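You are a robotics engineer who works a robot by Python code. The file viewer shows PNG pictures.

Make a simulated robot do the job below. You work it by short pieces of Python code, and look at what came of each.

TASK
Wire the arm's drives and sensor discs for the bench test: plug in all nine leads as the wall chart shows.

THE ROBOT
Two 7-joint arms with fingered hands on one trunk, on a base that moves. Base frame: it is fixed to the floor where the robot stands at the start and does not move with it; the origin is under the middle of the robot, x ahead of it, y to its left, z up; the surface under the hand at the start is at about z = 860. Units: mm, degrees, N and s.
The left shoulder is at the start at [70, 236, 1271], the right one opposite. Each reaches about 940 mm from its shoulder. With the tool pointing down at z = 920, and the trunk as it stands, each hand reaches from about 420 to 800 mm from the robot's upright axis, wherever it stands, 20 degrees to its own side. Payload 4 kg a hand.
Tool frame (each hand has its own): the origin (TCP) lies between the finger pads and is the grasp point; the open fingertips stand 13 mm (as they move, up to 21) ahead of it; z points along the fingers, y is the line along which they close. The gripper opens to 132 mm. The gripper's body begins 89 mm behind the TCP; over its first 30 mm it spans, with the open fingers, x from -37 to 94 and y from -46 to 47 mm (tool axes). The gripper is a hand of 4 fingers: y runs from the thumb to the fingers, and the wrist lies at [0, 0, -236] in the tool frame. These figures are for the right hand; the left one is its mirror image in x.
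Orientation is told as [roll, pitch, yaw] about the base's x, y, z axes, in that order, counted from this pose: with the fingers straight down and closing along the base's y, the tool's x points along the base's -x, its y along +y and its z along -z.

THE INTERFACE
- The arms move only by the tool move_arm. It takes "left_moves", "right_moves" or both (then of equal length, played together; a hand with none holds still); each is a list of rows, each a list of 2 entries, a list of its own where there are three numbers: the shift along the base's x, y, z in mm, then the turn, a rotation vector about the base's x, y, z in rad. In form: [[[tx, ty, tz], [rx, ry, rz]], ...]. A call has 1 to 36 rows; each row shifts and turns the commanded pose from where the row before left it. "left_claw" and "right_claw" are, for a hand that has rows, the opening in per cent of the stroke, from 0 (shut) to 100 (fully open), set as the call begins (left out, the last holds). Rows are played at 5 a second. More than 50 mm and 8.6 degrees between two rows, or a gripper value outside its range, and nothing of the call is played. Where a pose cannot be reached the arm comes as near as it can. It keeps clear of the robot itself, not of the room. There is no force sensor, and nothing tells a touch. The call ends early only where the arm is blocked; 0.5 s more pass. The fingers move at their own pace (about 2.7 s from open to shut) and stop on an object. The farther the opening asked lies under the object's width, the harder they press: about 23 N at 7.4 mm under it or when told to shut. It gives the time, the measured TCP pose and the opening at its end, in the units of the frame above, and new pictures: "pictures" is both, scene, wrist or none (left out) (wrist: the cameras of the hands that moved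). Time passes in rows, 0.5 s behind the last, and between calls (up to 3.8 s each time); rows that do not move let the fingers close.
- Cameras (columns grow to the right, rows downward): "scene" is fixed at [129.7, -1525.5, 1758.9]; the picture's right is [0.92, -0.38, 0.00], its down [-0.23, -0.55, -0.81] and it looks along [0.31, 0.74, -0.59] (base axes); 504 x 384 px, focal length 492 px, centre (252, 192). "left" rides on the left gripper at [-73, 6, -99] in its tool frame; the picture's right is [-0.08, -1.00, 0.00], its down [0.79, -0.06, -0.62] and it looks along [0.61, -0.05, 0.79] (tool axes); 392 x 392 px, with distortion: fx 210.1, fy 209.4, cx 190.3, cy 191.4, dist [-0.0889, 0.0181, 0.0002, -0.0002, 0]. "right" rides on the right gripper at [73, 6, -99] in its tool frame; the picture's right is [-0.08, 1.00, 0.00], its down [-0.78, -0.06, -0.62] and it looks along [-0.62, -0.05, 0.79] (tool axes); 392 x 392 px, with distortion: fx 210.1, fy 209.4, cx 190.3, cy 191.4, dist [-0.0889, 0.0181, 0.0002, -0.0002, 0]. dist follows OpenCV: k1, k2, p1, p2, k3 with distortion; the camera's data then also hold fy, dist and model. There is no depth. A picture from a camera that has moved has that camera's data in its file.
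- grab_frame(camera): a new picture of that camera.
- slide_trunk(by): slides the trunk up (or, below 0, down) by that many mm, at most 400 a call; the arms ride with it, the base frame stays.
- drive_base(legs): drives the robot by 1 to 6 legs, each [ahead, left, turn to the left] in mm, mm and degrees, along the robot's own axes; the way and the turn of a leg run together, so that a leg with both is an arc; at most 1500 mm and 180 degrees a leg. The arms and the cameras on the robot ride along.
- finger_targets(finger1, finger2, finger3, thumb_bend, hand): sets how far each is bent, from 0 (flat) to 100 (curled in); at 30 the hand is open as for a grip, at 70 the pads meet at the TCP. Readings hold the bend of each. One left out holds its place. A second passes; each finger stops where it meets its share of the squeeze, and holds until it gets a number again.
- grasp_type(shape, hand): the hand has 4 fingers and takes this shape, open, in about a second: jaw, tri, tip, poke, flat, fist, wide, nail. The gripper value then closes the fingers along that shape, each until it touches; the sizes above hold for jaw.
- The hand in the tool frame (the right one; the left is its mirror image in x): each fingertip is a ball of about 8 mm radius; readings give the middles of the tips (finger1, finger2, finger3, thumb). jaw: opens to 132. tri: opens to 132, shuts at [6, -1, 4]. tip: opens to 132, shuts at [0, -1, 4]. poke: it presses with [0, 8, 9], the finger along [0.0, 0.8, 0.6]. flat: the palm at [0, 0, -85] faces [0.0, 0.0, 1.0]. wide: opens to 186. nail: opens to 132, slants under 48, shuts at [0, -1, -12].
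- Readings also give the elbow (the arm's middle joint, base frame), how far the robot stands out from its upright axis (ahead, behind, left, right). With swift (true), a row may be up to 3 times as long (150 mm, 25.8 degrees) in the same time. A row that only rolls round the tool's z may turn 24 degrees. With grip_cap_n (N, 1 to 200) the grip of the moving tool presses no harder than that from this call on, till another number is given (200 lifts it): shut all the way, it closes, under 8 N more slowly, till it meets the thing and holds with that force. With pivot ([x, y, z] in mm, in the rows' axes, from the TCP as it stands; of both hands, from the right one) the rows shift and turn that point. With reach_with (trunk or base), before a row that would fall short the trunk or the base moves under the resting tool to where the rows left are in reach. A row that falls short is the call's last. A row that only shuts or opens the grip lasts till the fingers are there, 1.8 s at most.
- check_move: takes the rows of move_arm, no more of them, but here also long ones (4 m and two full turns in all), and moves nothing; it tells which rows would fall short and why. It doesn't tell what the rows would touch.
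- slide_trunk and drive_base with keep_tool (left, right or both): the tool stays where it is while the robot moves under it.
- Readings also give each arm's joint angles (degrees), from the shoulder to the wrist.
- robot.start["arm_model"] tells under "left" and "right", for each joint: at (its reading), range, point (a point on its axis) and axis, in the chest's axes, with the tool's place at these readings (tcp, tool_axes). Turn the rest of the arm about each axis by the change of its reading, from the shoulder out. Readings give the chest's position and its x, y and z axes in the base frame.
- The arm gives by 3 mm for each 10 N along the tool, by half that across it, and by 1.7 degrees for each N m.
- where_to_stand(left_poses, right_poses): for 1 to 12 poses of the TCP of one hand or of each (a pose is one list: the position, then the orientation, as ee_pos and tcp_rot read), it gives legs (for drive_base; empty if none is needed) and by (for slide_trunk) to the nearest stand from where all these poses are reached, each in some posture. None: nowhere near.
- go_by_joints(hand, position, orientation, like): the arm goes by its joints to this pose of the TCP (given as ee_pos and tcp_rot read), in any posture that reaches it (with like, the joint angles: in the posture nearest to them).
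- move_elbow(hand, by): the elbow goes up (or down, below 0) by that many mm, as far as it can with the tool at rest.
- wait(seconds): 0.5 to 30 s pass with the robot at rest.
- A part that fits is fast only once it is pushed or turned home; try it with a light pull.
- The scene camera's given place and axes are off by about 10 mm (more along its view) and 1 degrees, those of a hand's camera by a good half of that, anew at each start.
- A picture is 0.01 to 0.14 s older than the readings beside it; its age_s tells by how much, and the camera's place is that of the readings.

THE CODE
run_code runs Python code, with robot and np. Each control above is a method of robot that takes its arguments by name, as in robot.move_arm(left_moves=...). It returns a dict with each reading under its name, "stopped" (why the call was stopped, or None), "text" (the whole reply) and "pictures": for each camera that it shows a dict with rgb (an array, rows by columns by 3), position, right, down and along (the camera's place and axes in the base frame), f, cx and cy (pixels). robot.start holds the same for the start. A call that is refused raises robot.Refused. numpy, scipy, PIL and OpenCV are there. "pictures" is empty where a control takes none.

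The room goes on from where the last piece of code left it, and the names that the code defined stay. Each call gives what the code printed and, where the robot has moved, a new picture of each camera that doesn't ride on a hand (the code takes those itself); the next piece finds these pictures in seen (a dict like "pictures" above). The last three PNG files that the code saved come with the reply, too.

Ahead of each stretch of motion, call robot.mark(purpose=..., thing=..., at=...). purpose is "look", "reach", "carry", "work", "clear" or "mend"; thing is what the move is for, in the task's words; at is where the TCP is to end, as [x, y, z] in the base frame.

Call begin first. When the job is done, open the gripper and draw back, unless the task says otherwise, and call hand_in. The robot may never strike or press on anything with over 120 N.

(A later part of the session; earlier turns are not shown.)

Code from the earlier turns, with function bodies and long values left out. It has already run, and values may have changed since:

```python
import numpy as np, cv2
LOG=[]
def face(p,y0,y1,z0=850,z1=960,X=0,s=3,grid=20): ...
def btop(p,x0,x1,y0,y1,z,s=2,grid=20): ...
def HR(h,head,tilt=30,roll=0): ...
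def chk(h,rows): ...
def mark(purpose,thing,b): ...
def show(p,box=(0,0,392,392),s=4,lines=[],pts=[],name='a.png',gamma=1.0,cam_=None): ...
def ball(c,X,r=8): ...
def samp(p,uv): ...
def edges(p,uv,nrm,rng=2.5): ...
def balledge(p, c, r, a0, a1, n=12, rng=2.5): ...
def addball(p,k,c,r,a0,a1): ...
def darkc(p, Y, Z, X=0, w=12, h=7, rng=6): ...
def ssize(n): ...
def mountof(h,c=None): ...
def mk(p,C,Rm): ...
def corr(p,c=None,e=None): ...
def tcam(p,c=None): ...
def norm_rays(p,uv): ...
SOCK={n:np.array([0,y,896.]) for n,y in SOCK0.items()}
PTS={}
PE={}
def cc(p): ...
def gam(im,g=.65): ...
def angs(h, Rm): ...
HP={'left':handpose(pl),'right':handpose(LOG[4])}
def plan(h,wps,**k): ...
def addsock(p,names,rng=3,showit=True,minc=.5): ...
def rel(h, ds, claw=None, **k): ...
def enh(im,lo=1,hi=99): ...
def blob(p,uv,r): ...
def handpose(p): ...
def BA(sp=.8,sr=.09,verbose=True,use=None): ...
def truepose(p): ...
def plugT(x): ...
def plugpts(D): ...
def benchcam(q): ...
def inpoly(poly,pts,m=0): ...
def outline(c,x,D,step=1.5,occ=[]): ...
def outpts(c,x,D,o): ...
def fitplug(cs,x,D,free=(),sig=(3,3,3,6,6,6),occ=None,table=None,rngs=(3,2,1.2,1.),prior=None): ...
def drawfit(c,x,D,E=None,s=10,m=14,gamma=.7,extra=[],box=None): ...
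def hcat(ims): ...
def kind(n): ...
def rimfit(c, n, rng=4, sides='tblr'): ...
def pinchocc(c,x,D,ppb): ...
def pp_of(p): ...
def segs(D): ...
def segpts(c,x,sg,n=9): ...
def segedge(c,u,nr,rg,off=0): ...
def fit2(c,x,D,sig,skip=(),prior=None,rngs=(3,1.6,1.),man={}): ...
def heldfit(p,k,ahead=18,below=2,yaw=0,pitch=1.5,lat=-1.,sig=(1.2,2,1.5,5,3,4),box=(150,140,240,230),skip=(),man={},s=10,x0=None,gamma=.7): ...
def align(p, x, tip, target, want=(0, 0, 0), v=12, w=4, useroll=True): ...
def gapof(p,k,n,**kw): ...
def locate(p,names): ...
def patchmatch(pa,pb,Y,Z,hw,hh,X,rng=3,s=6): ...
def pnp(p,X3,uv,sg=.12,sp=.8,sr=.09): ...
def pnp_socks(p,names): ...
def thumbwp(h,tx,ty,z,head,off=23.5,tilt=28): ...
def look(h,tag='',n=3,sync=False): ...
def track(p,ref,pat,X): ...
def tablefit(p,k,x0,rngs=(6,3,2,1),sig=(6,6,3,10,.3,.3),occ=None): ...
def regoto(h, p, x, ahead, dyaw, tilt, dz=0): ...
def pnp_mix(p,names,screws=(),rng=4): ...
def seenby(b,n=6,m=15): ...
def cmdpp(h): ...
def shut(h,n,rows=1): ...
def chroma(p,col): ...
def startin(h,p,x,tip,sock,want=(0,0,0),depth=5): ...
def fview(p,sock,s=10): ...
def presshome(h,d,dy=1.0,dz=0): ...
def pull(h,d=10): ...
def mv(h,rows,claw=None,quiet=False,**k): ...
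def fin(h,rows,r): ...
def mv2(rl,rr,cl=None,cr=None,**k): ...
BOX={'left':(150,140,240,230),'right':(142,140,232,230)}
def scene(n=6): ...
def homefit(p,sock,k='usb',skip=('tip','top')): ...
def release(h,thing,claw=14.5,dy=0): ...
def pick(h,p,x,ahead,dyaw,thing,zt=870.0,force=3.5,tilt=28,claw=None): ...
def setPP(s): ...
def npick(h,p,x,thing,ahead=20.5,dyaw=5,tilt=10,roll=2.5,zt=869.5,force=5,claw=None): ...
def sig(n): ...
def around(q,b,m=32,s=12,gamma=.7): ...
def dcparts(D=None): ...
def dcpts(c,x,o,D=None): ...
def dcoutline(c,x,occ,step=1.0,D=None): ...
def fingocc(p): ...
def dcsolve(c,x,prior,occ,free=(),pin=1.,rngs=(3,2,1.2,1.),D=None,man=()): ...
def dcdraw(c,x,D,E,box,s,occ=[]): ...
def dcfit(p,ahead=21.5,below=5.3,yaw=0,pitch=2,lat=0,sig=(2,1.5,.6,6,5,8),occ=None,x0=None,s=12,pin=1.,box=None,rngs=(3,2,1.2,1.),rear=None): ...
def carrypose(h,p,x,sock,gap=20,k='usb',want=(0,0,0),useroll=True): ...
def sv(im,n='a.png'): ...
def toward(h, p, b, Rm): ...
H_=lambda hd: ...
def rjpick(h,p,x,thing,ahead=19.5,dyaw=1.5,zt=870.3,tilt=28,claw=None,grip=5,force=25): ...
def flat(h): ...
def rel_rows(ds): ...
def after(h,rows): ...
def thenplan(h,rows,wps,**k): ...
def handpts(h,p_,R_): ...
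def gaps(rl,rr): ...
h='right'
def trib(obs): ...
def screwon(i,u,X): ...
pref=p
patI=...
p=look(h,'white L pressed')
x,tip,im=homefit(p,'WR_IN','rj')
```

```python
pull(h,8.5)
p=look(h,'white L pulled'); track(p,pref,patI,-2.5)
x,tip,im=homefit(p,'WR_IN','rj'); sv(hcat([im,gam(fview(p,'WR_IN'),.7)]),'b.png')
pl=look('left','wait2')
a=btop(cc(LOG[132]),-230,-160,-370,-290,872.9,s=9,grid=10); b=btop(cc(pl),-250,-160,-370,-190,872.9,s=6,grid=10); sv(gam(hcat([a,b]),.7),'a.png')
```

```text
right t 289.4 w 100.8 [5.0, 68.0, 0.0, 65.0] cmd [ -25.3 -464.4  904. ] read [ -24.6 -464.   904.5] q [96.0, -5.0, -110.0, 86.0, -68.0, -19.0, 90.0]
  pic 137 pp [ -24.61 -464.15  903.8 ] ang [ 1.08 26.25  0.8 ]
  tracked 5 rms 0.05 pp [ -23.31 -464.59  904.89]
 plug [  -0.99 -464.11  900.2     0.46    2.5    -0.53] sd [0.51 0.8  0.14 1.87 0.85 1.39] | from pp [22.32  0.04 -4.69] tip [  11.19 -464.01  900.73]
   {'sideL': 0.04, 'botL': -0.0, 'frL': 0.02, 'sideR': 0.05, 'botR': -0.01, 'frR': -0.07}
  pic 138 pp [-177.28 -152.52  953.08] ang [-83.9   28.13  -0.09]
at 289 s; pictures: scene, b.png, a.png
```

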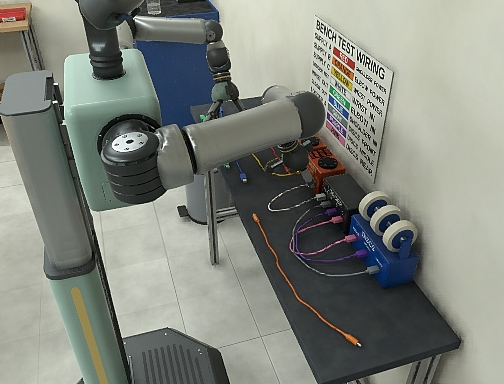

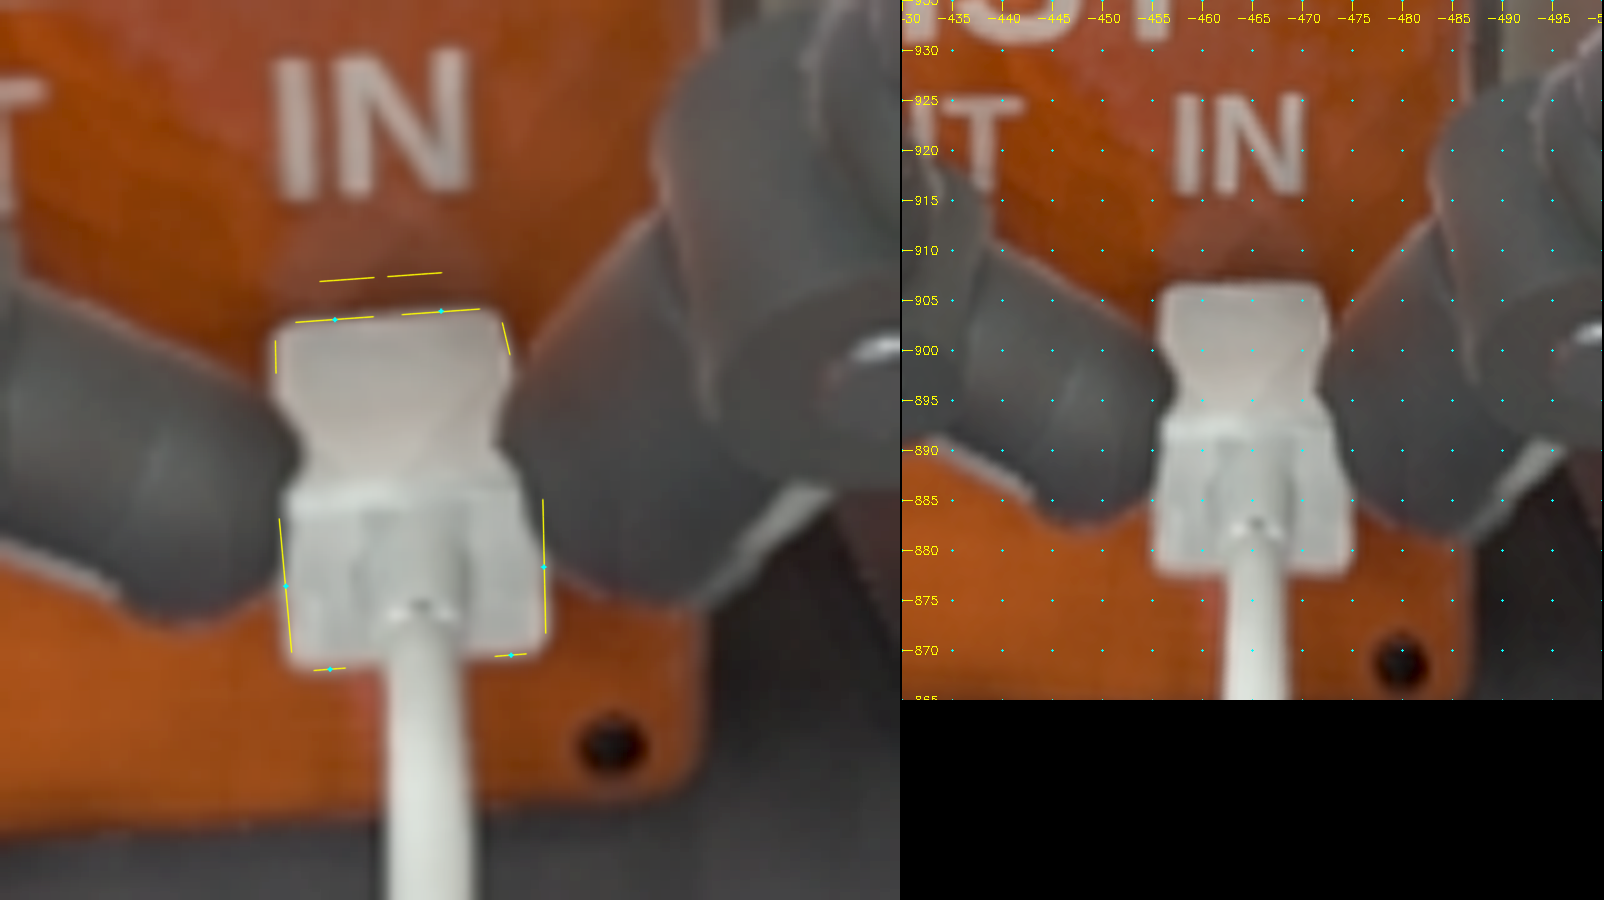

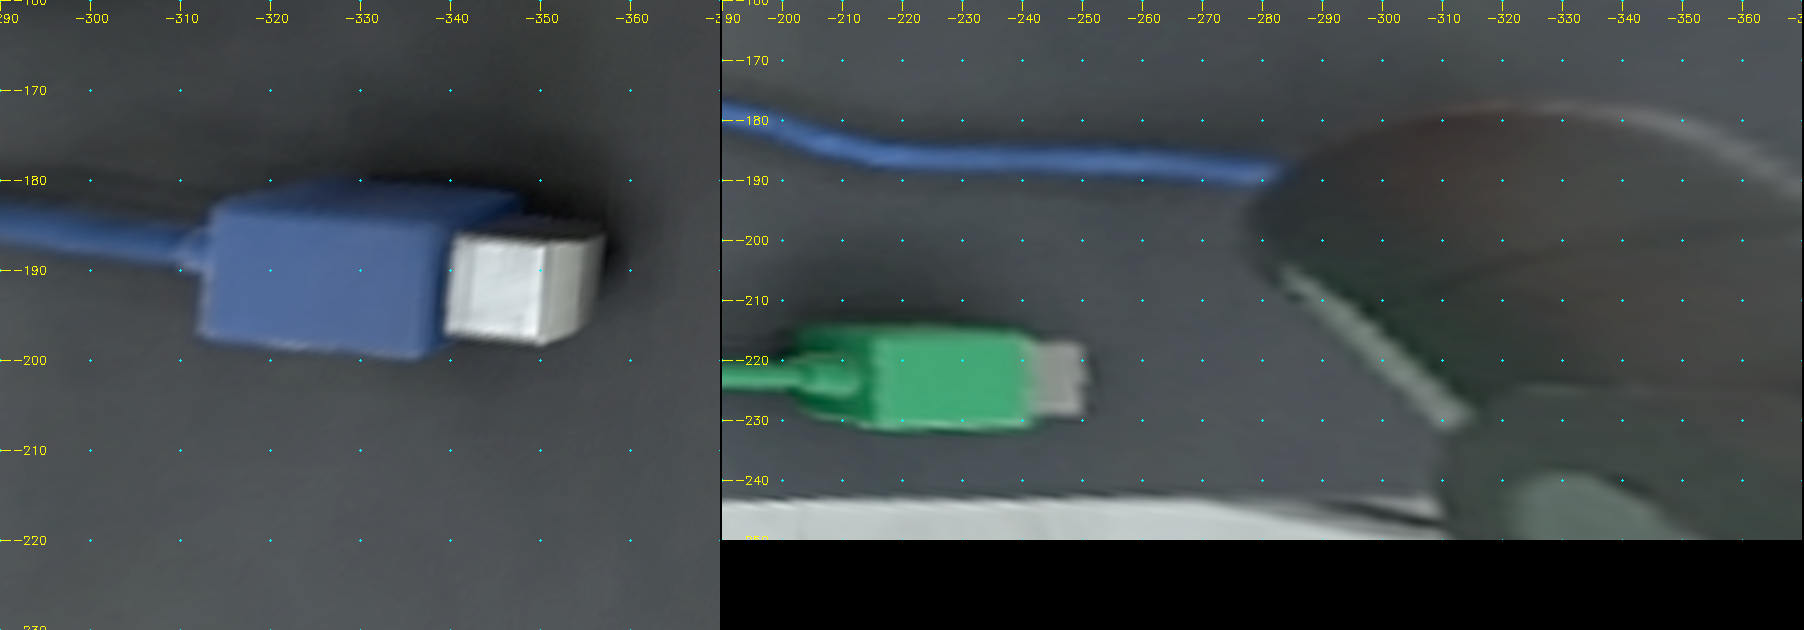

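```python
rr=thenplan('right',rel_rows([(1,0,1),(-1,0,5),(-5,0,9),(-8,0,12)]),[([-70,-520,965],HR('right',5,28)),([-100,-780,1000],HR('right',30,28))],v=40,w=7.5,blend=25)
h='left'; p0,d,R2=regoto(h,pl,np.array([-223.3,-241.5,866.65,-90,0,0]),19.3,-1.5,28); g=p0+d; g[2]=870.3+p0[2]-pp_of(pl)[2]
rl=plan(h,[(g+[0,4,22],R2),(g,R2)],v=12,blend=10); print(len(rl),len(rr),g); gaps(rl,rr)
mark('reach','green lead',g)
mv2(rl,rr,19,19)
p=look(h,'green R down'); show(p,(0,0,392,392),3,name='a.png',gamma=.8)
x,tip,im=heldfit(p,'rj',ahead=19.5,below=4.4,yaw=1.5,pitch=0,lat=-1,s=12,sig=(2,2,.6,5,1,1)); sv(im,'b.png')
```

```text
regrip shift [-44.8 -69.7   0. ]
12 14 [-222.82360153 -219.71438556  872.22082386]
gaps [216, 214, 208, 201, 191, 196, 215, 241, 273, 307, 340, 375, 412, 442, 456]
left t 293.4 w 25.5 [2.0, 63.0, 1.0, 62.0] cmd [-222.8 -219.7  872.2] read [-224.8 -221.9  870.6] q [93.0, 86.0, -115.0, 116.0, -57.0, 16.0, -62.0]
right t 293.4 w 25.4 [1.0, 62.0, 1.0, 62.0] cmd [-100. -780. 1000.] read [-101.2 -779.2 1001.1] q [114.0, 65.0, -115.0, 132.0, -58.0, -11.0, 33.0]
  pic 139 pp [-223.81 -222.18  870.67] ang [-91.5   27.99  -0.07]
 plug [-223.56 -242.32  865.65  -89.77    0.82   -0.3 ] sd [0.14 0.62 0.29 0.37 0.38 0.75] | from pp [20.13  0.78 -5.02] tip [-223.51 -254.52  865.83]
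   {'sideL': -0.06, 'botL': -0.06, 'topL': 0.11, 'tipL': -0.25, 'frL': 0.32, 'sideR': -0.04, 'botR': 0.16, 'topR': 0.1, 'tipR': 0.05, 'frR': 0.61}
at 293 s; pictures: scene, a.png, b.png
```

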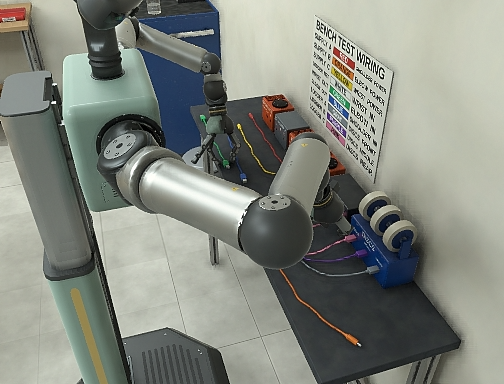

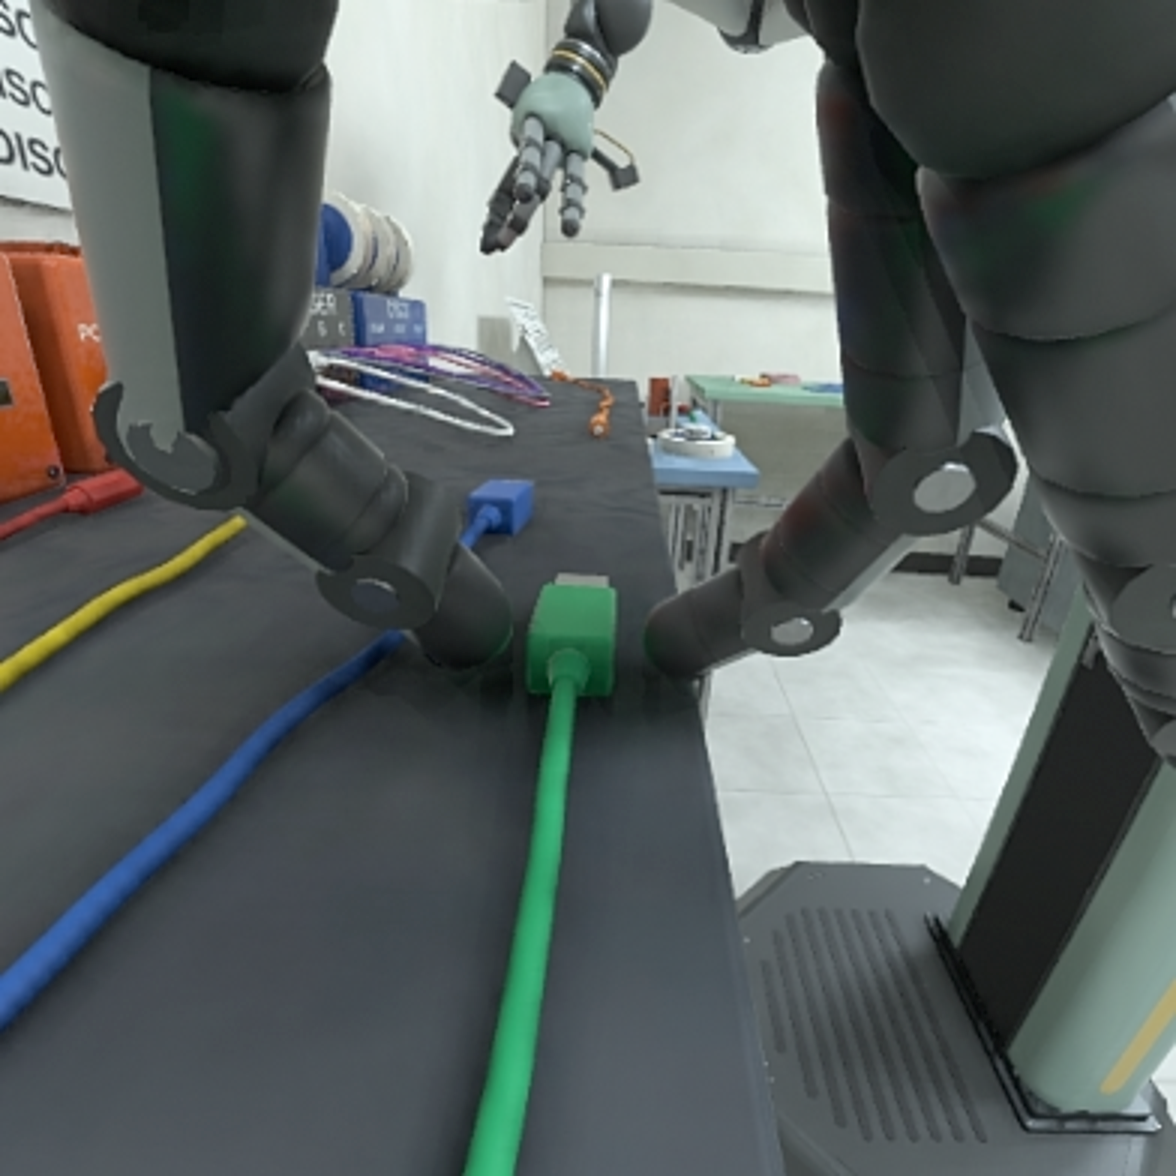

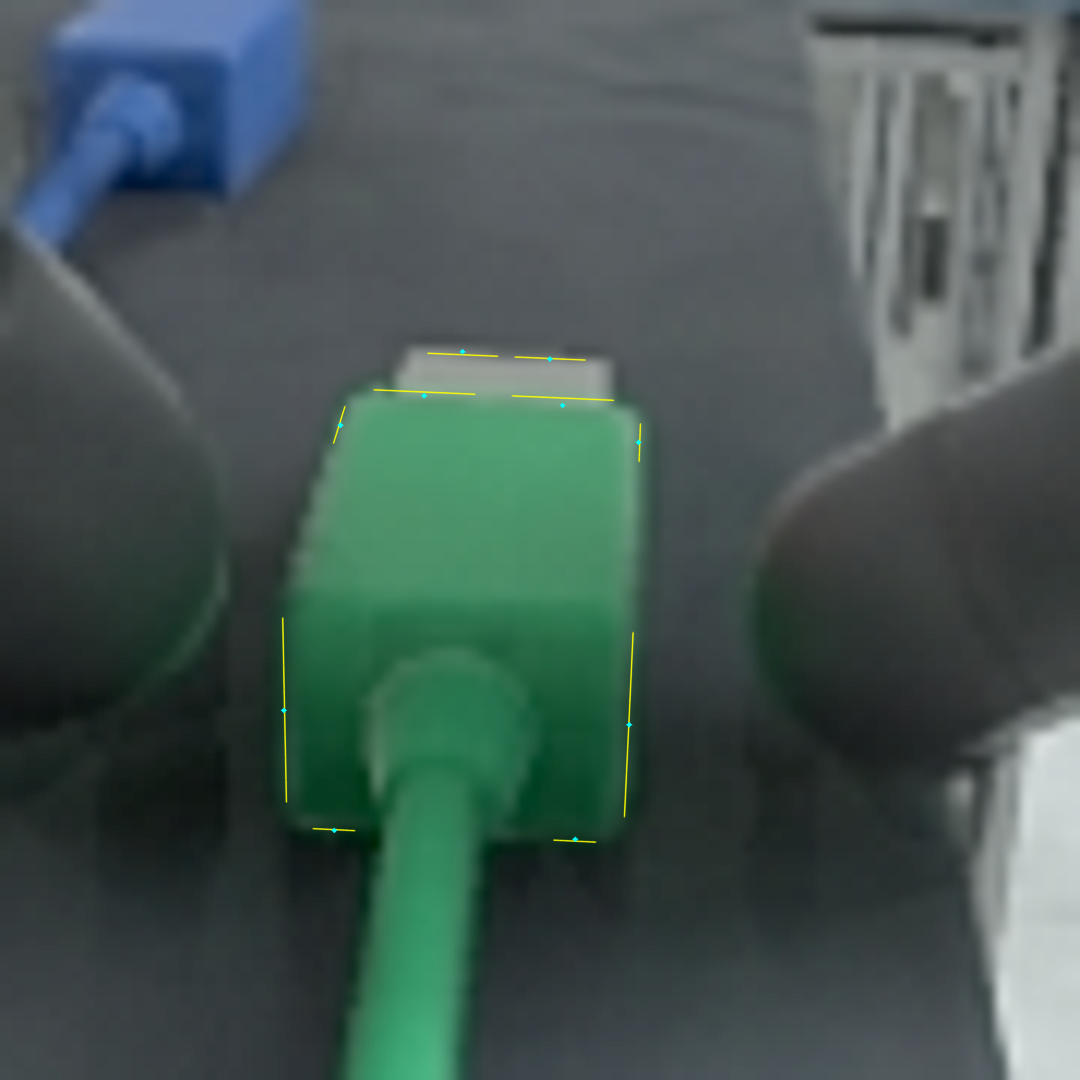

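```python
shut(h,25); flat(h)
p=look(h,'green R pinched')
x,tip,im=heldfit(p,'rj',ahead=20,below=4.6,yaw=1.5,pitch=0,lat=-.4,s=10,sig=(1.2,2,.8,5,2,1.5))
g,R2=carrypose(h,p,x,'WR_OUT',20,'rj'); print(g,angs(h,R2)); p0=cmdpp(h)
rows=plan(h,[(p0+[1,-3,24],HP[h][1]),([-207,-320,928],HR(h,-80,28)),([-130,-410,930],HR(h,-44,28)),([-76,-427,918],HR(h,-13,27)),(g,R2)],v=30,w=7,blend=18)
chk(h,rows); sv(im,'b.png')
```

```text
left t 294.9 w 13.7 [14.0, 67.0, 11.0, 66.0] cmd [-222.8 -219.7  872.2] read [-225.  -221.9  870.1] q [93.0, 86.0, -115.0, 116.0, -57.0, 16.0, -62.0]
[13.0, 67.0, 0.0, 66.0]
  pic 140 pp [-223.93 -222.07  870.39] ang [-91.43  28.03  -0.12]
 plug [-224.53 -242.2   865.89  -89.65    1.35    1.92] sd [0.14 0.58 0.27 0.4  0.36 0.9 ] | from pp [20.14 -0.1  -4.5 ] tip [-224.45 -254.4   866.18]
   {'sideL': 0.07, 'botL': 0.13, 'topL': -0.11, 'tipL': 0.01, 'frL': 0.23, 'sideR': 0.03, 'botR': -0.07, 'topR': -0.08, 'tipR': -0.09, 'frR': 0.43}
[ -54.87036685 -427.20489162  905.12954367] [-1.77897096 26.74094798 -2.07679649]
17 every row is in reach
left fingertips at the last pose, as now bent (base frame): [[673.0, -512.0, 903.0], [705.0, -438.0, 905.0], [707.0, -529.0, 935.0], [707.0, -410.0, 905.0]]
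at 296 s; pictures: scene, b.png
```

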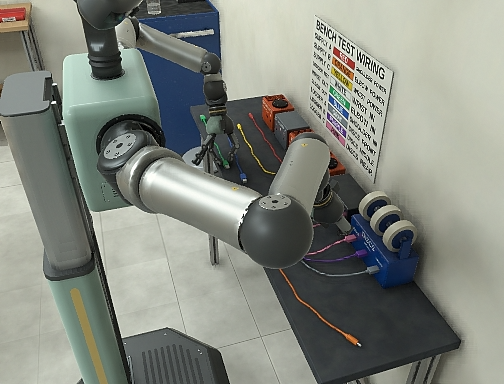

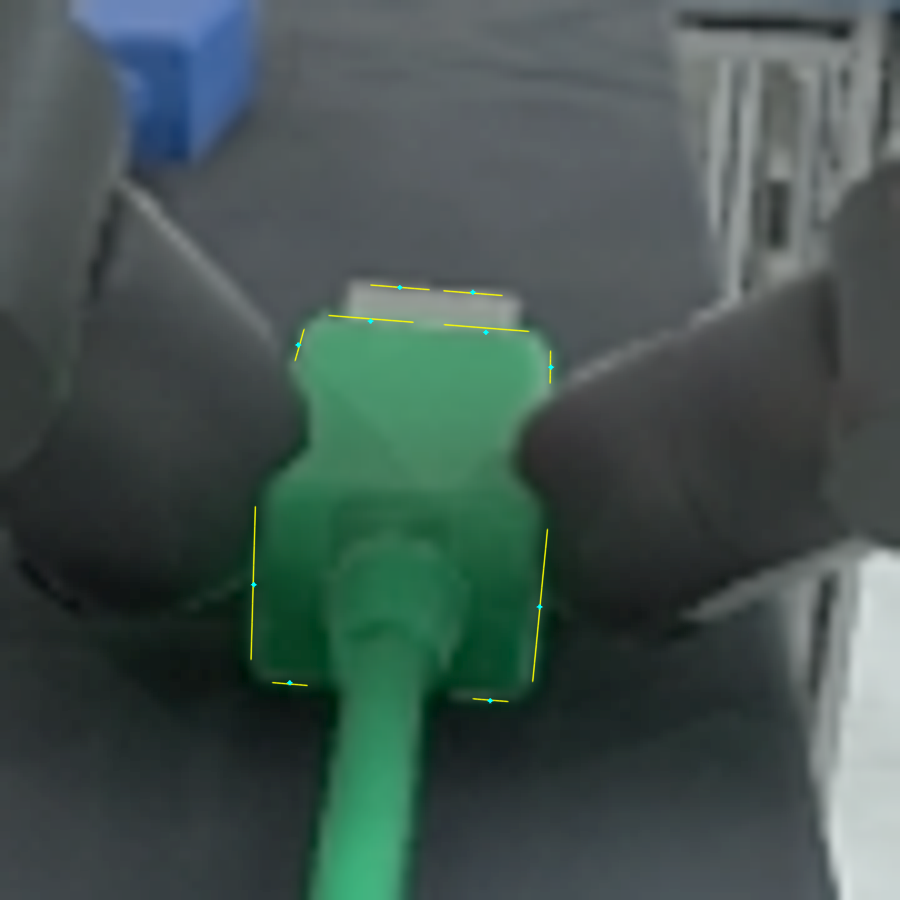

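```python
mark('carry','green lead to WRIST OUT',g)
mv(h,rows)
p=look(h,'green R at WR_OUT'); show(p,(0,0,392,392),3,name='a.png',gamma=.8)
nm,uv=pnp_mix(p,['WR_OUT','EL_IN','EL_OUT']); print(PE[p['i']].round(2))
x,tip,im=heldfit(p,'rj',ahead=20.3,below=4.8,yaw=1.3,pitch=0,lat=-.3,s=10,sig=(.8,2,.8,5,3,2),skip=('tip',)); sv(hcat([im,gam(fview(p,'WR_OUT'),.7)]),'b.png')
```

```text
left t 300.4 w 92.4 [13.0, 67.0, 0.0, 66.0] cmd [ -54.9 -427.2  905.1] read [ -54.6 -429.7  903.5] q [95.0, 35.0, -110.0, 118.0, -65.0, -30.0, 78.0]
  pic 141 pp [ -54.16 -429.24  903.64] ang [-2.06 26.64 -1.92]
  pnp {'WR_OUT': [-0.06, 0.2], 'EL_IN': [-0.01, -0.09], 'EL_OUT': [0.01, -0.06]} sd [0.31 0.17 0.2 ] pp [ -53.78 -430.6   904.32]
[ 0.26 -1.38  0.68 -0.08 -0.    0.01]
 plug [ -33.82 -431.71  899.32   -1.27   -1.1    -2.27] sd [0.54 0.16 0.28 0.43 0.79 1.11] | from pp [20.  -0.4 -5. ] tip [ -21.62 -431.98  899.09]
   {'sideL': 0.03, 'botL': -0.16, 'topL': -0.1, 'frL': -0.15, 'sideR': 0.06, 'botR': 0.18, 'topR': -0.14, 'frR': 0.38}
at 300 s; pictures: scene, a.png, b.png
```

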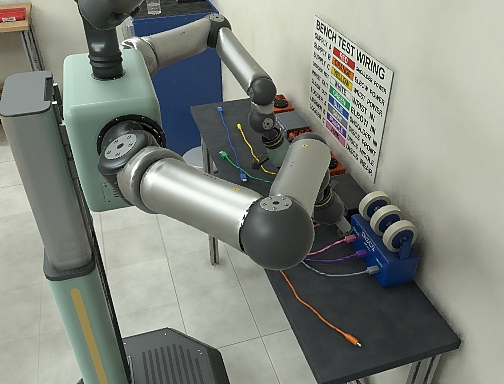

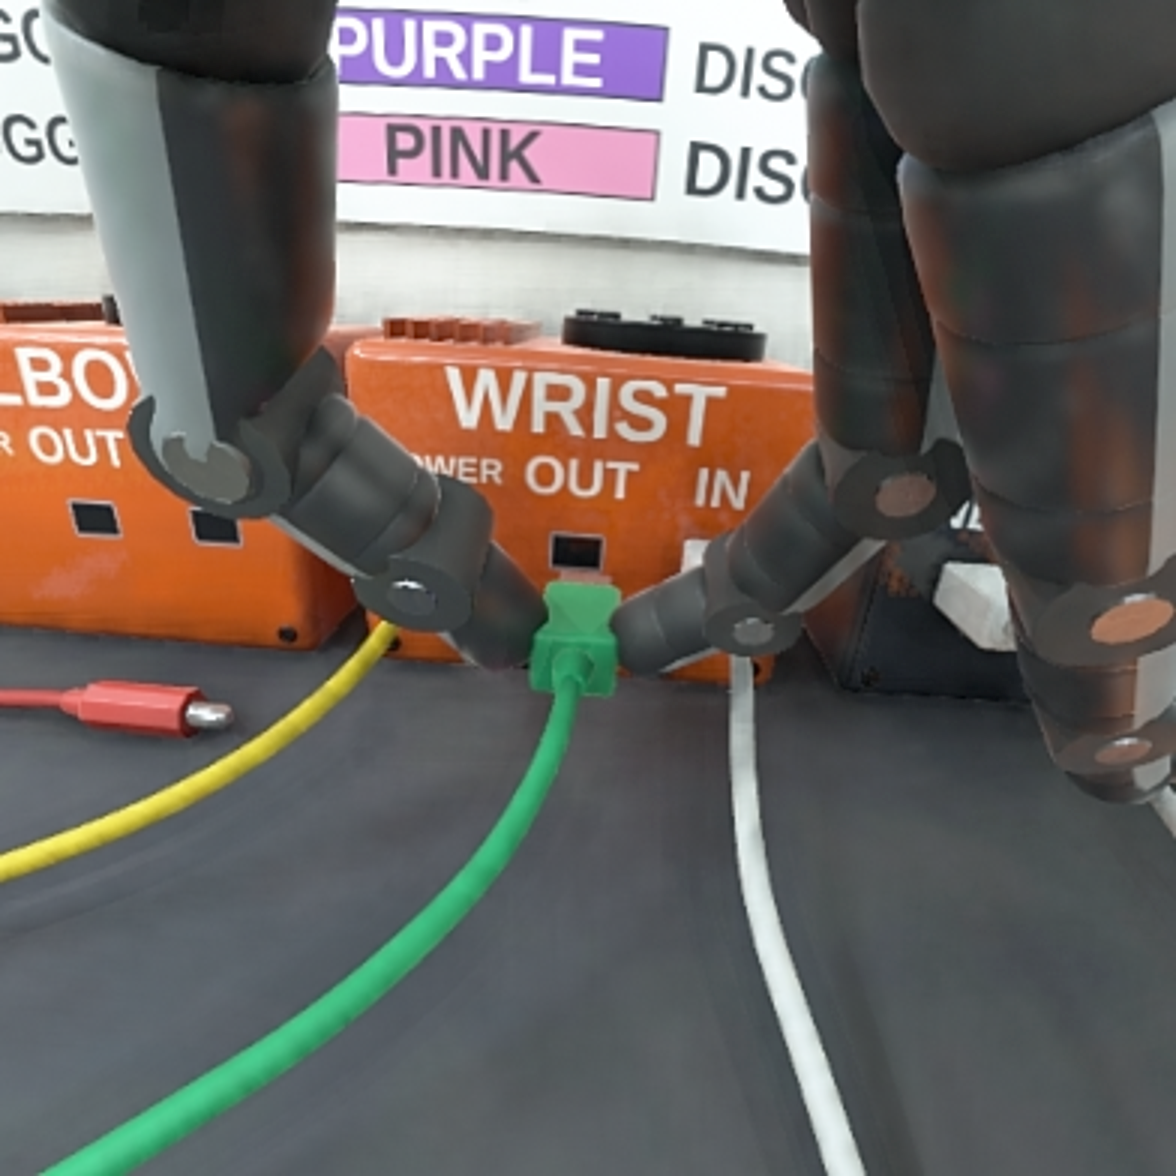

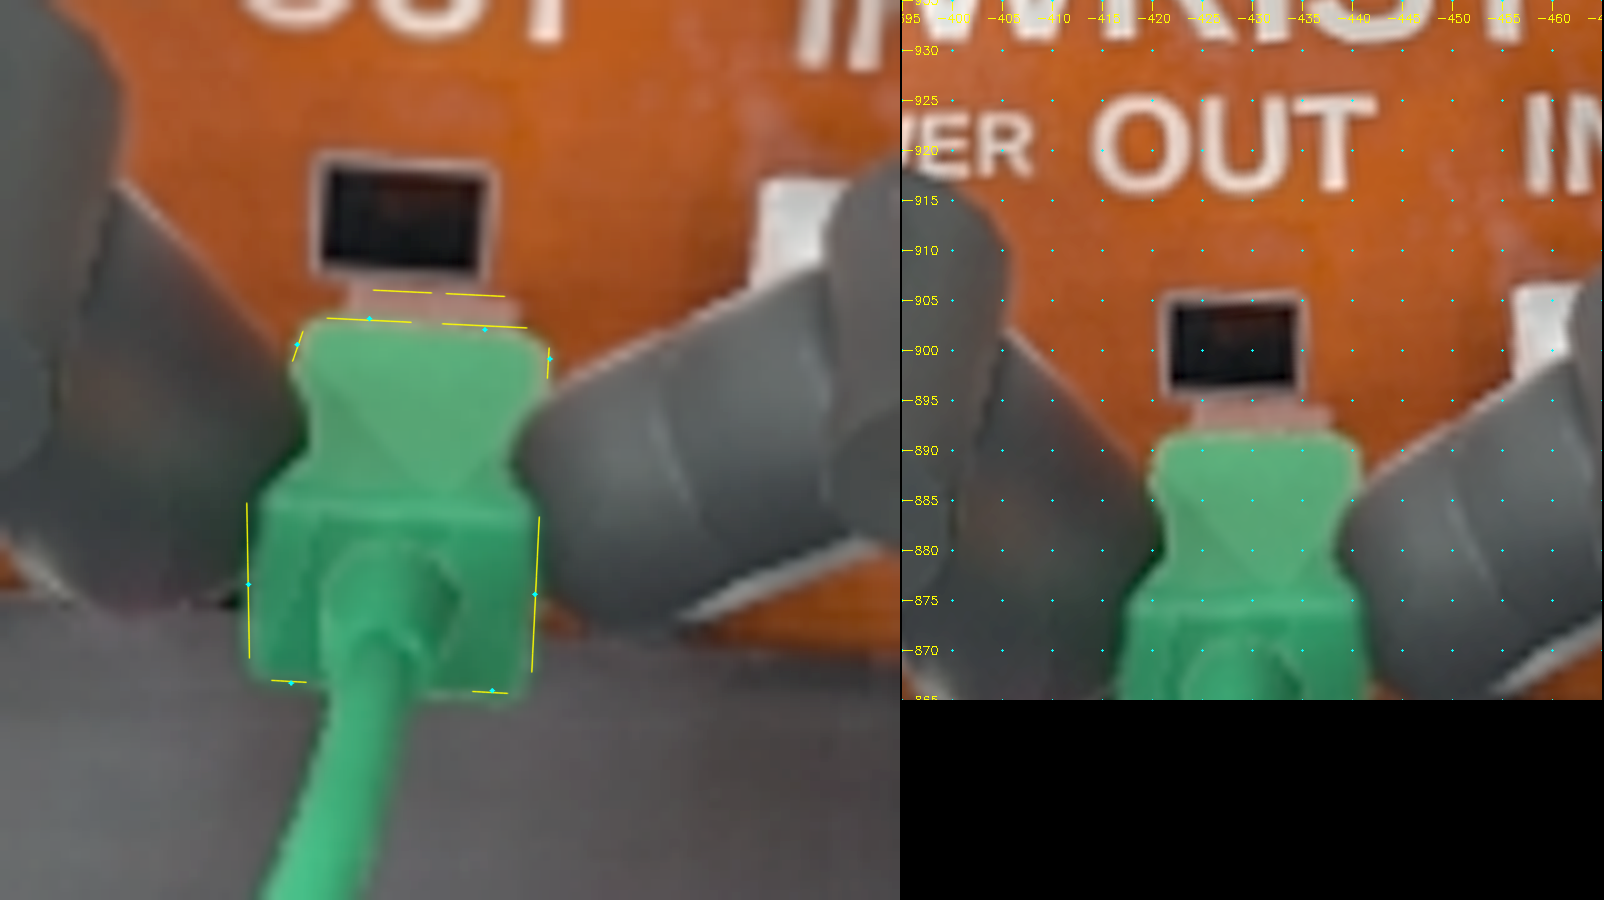

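```python
x,tip,im=heldfit(p,'rj',ahead=20.3,below=4.8,yaw=1.3,pitch=0,lat=-.3,s=10,sig=(.8,2,.8,5,3,2),man={'botR':(492,699),'frL':(370,319),'frR':(484,328),'tipL':(400,289),'tipR':(476,295)})
assert abs(x[5])<2 and abs(tip[2]-899.2)<.8
pref=p; mark('work','green lead into WRIST OUT',SOCK['WR_OUT']+[-21,0,5])
startin(h,p,x,tip,'WR_OUT',want=(-.4,0,0),depth=5)
p=look(h,'green R started')
patO=[(-428,920.5,15,7),(-464.1,920.5,8,7),(-415,938,18,9),(-445,938,15,9),(-293,900,9,7),(-293,920.5,15,7),(-345.3,867.8,5,5)]
track(p,pref,patO,-2.7)
x,tip,im=heldfit(p,'rj',ahead=20.3,below=5,yaw=1.3,pitch=0,lat=-.3,s=10,skip=('tip',),sig=(.8,2,.8,5,3,2)); sv(hcat([im,gam(fview(p,'WR_OUT'),.7)]),'b.png')
```

```text
plug [ -33.75 -431.52  899.26   -0.59   -0.48    0.12] sd [0.52 0.14 0.25 0.41 0.34 0.82] | from pp [20.06 -0.2  -5.06] tip [ -21.55 -431.64  899.15]
   {'sideL': 0.1, 'botL': -0.01, 'topL': -0.14, 'tipL': 0.03, 'frL': 0.02, 'sideR': 0.11, 'botR': -0.01, 'topR': -0.14, 'tipR': 0.01, 'frR': -0.03}
 tip shift [14.89  3.54  1.03] turn [-0.13 -0.48  0.19]
left t 302.4 w 92.3 [13.0, 67.0, 0.0, 66.0] cmd [ -31.  -423.8  905.9] read [ -32.3 -425.7  905.3] q [94.0, 35.0, -110.0, 114.0, -64.0, -29.0, 74.0]
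  pic 142 pp [ -31.97 -425.59  904.89] ang [-1.72 26.97 -2.03]
  tracked 4 rms 0.02 pp [ -31.21 -426.8   906.66]
 plug [ -11.48 -427.75  901.12   -0.51   -1.23   -0.84] sd [0.55 0.14 0.26 0.38 0.7  0.85] | from pp [19.75 -0.35 -5.55] tip [   0.71 -427.86  900.85]
   {'sideL': 0.0, 'botL': -0.05, 'topL': -0.08, 'frL': 0.0, 'sideR': 0.02, 'botR': 0.06, 'topR': -0.1, 'frR': 0.19}
at 303 s; pictures: scene, b.png
```

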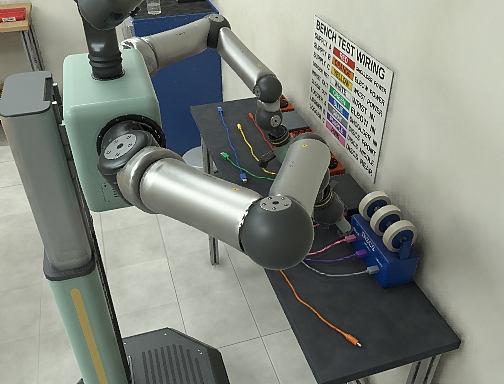

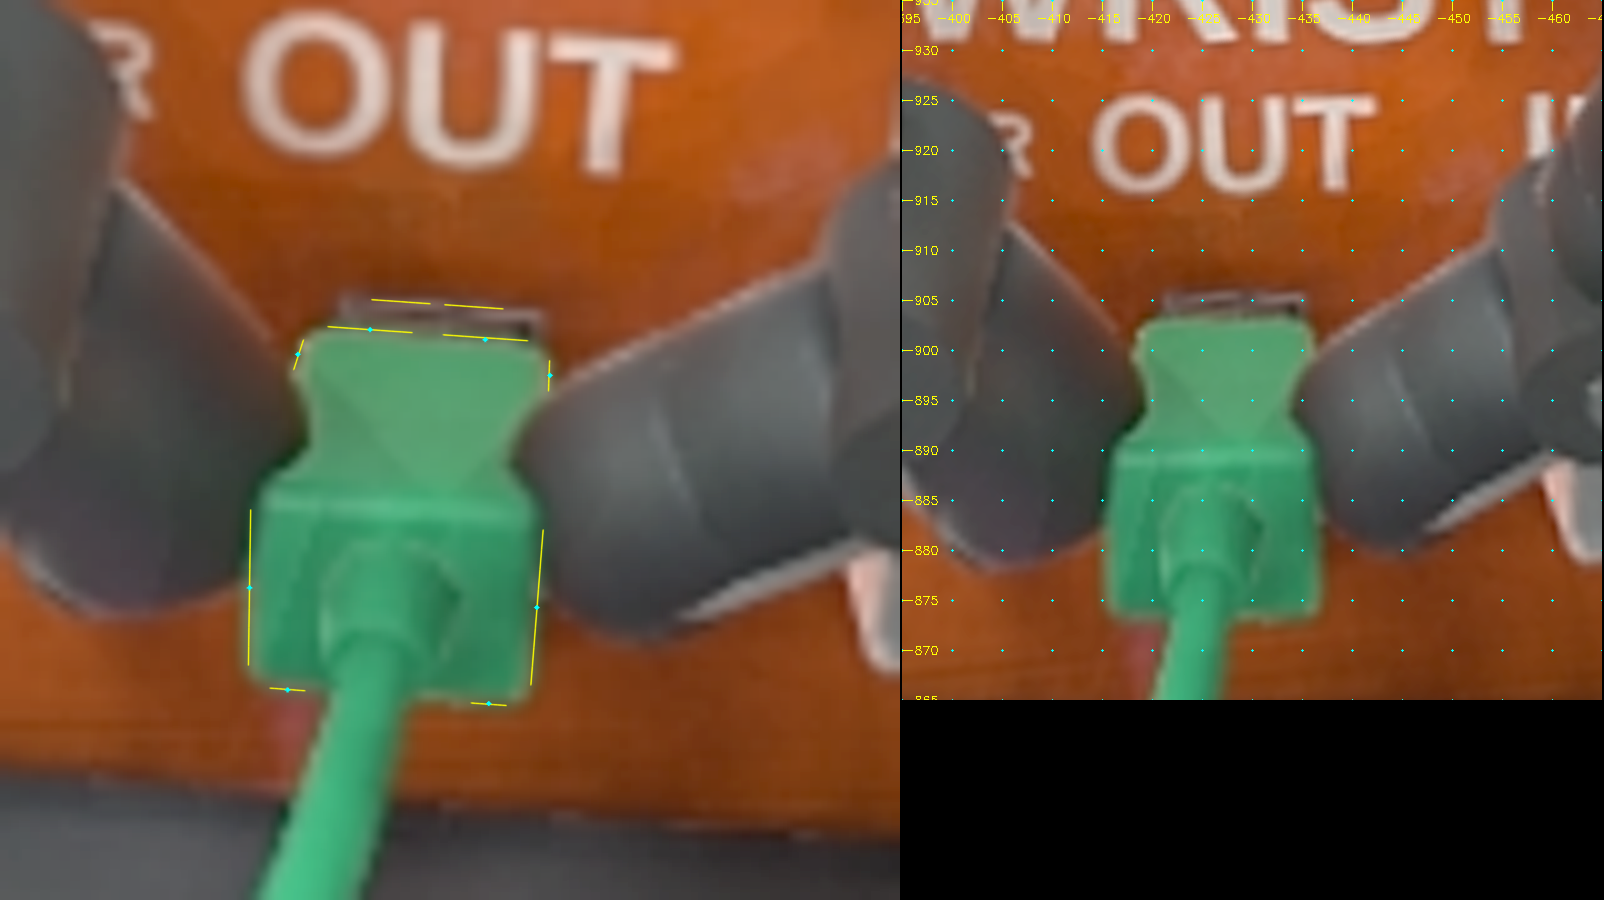

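```python
presshome(h,13.5,dy=0,dz=-1.1)
p=look(h,'green R pressed'); track(p,pref,patO,-2.7)
x,tip,im=homefit(p,'WR_OUT','rj'); sv(hcat([im,gam(fview(p,'WR_OUT'),.7)]),'b.png')
```

```text
left t 304.5 w 92.1 [13.0, 67.0, 0.0, 66.0] cmd [ -17.5 -423.8  904.8] read [ -21.6 -426.7  904.8] q [94.0, 35.0, -110.0, 111.0, -63.0, -28.0, 72.0]
  pic 143 pp [ -22.15 -426.48  904.85] ang [-1.83 26.85 -1.95]
  tracked 3 rms 0.02 pp [ -21.4  -426.87  905.21]
 plug [  -1.76 -427.95  900.26   -0.91    0.99    1.09] sd [0.52 0.8  0.15 1.89 0.82 1.38] | from pp [19.67 -0.45 -4.95] tip [  10.43 -428.14  900.47]
   {'sideL': -0.11, 'botL': 0.02, 'frL': -0.08, 'sideR': -0.11, 'botR': -0.03, 'frR': -0.21}
at 305 s; pictures: scene, b.png
```

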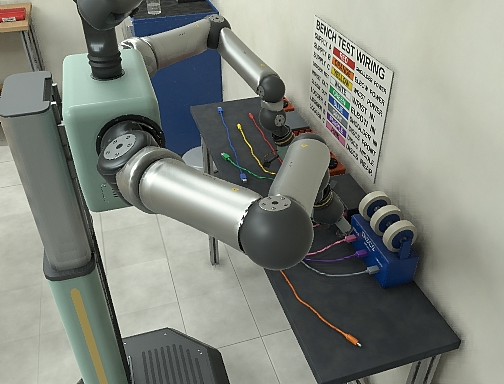

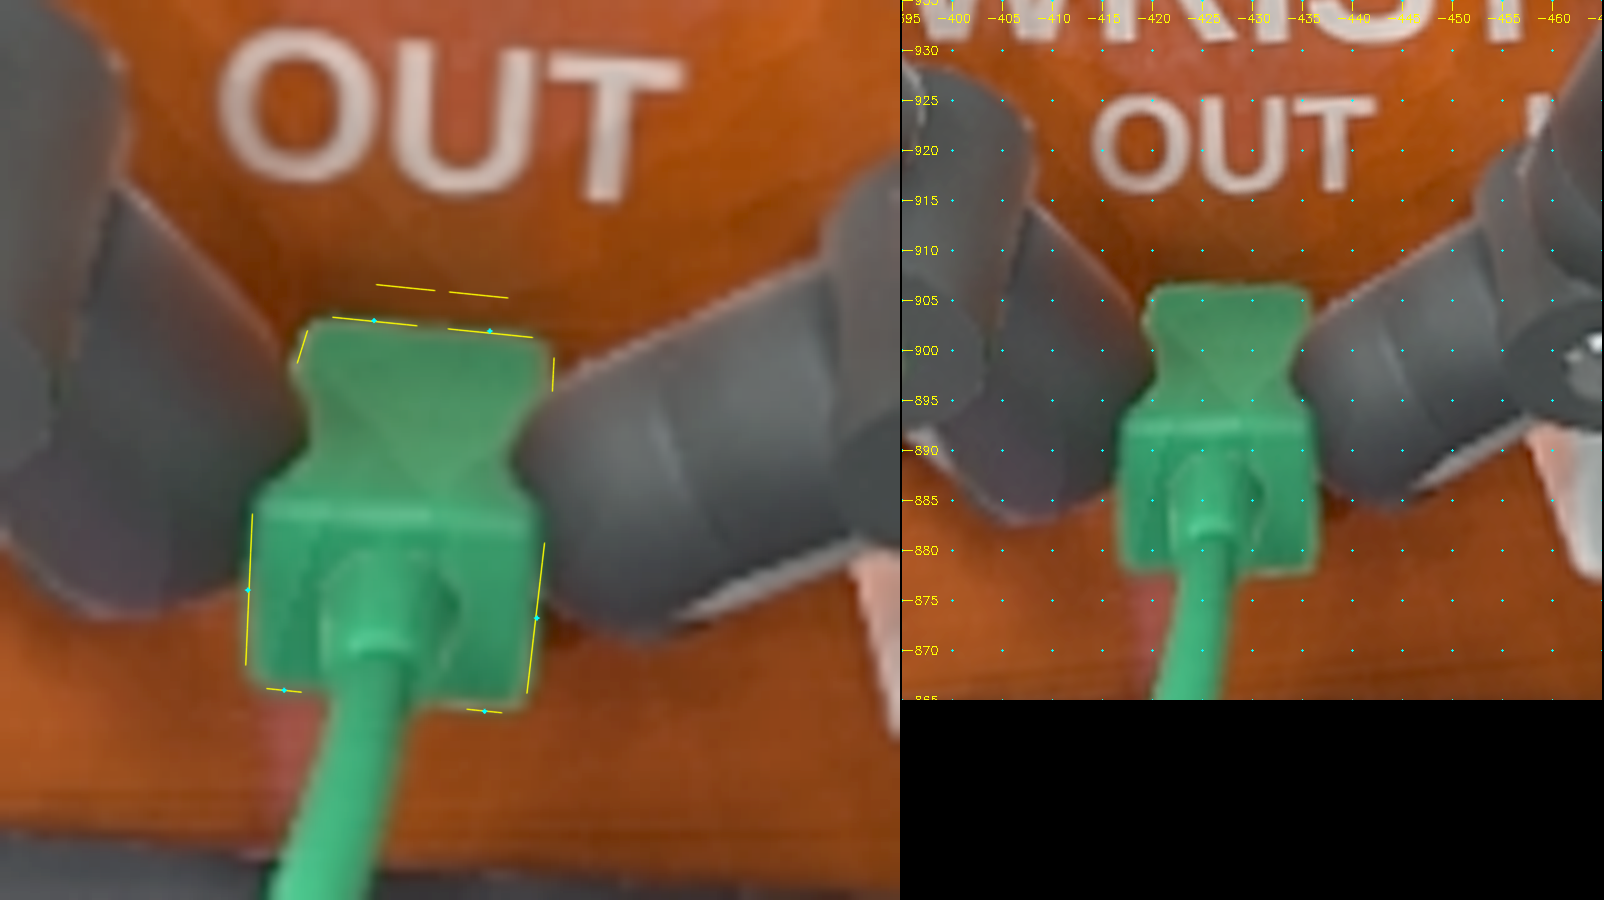

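```python
pull(h,7.5)
p=look(h,'green R pulled'); track(p,pref,patO,-2.7)
x,tip,im=homefit(p,'WR_OUT','rj'); sv(hcat([im,gam(fview(p,'WR_OUT'),.7)]),'b.png')
ims=[gam(face(cc(LOG[i]),-560,-505,860,930,X=-2.3,s=12,grid=5),.7) for i in (141,134,135)]
sv(hcat(ims),'a.png')
print(seenby(SOCK['NET']+[-3,8,3],14))
```

```text
left t 305.6 w 92.5 [13.0, 67.0, 0.0, 66.0] cmd [ -25.  -424.8  904.8] read [ -22.6 -426.8  905.3] q [94.0, 35.0, -109.0, 112.0, -63.0, -29.0, 73.0]
  pic 144 pp [ -22.68 -427.18  905.62] ang [-1.55 27.19 -1.99]
  tracked 3 rms 0.02 pp [ -22.55 -427.67  905.52]
 plug [  -1.33 -428.37  900.2    -0.34    0.92    1.15] sd [0.49 0.8  0.14 1.89 0.78 1.36] | from pp [21.23 -0.12 -5.32] tip [  10.87 -428.44  900.39]
   {'sideL': 0.0, 'botL': 0.02, 'frL': 0.04, 'sideR': 0.0, 'botR': -0.02, 'frR': -0.1}
[(133, 129, 'left', [210.0, 190.0]), (135, 130, 'left', [210.0, 191.0]), (139, 74, 'right', [35.0, 173.0]), (143, 96, 'right', [47.0, 192.0]), (144, 128, 'left', [209.0, 197.0]), (149, 103, 'right', [258.0, 187.0]), (150, 104, 'right', [257.0, 187.0]), (157, 102, 'right', [254.0, 192.0]), (159, 94, 'right', [311.0, 185.0]), (159, 136, 'right', [104.0, 197.0]), (160, 95, 'right', [310.0, 186.0]), (160, 137, 'right', [105.0, 197.0]), (164, 143, 'left', [49.0, 179.0]), (164, 144, 'left', [51.0, 179.0])]
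at 306 s; pictures: scene, b.png, a.png
```

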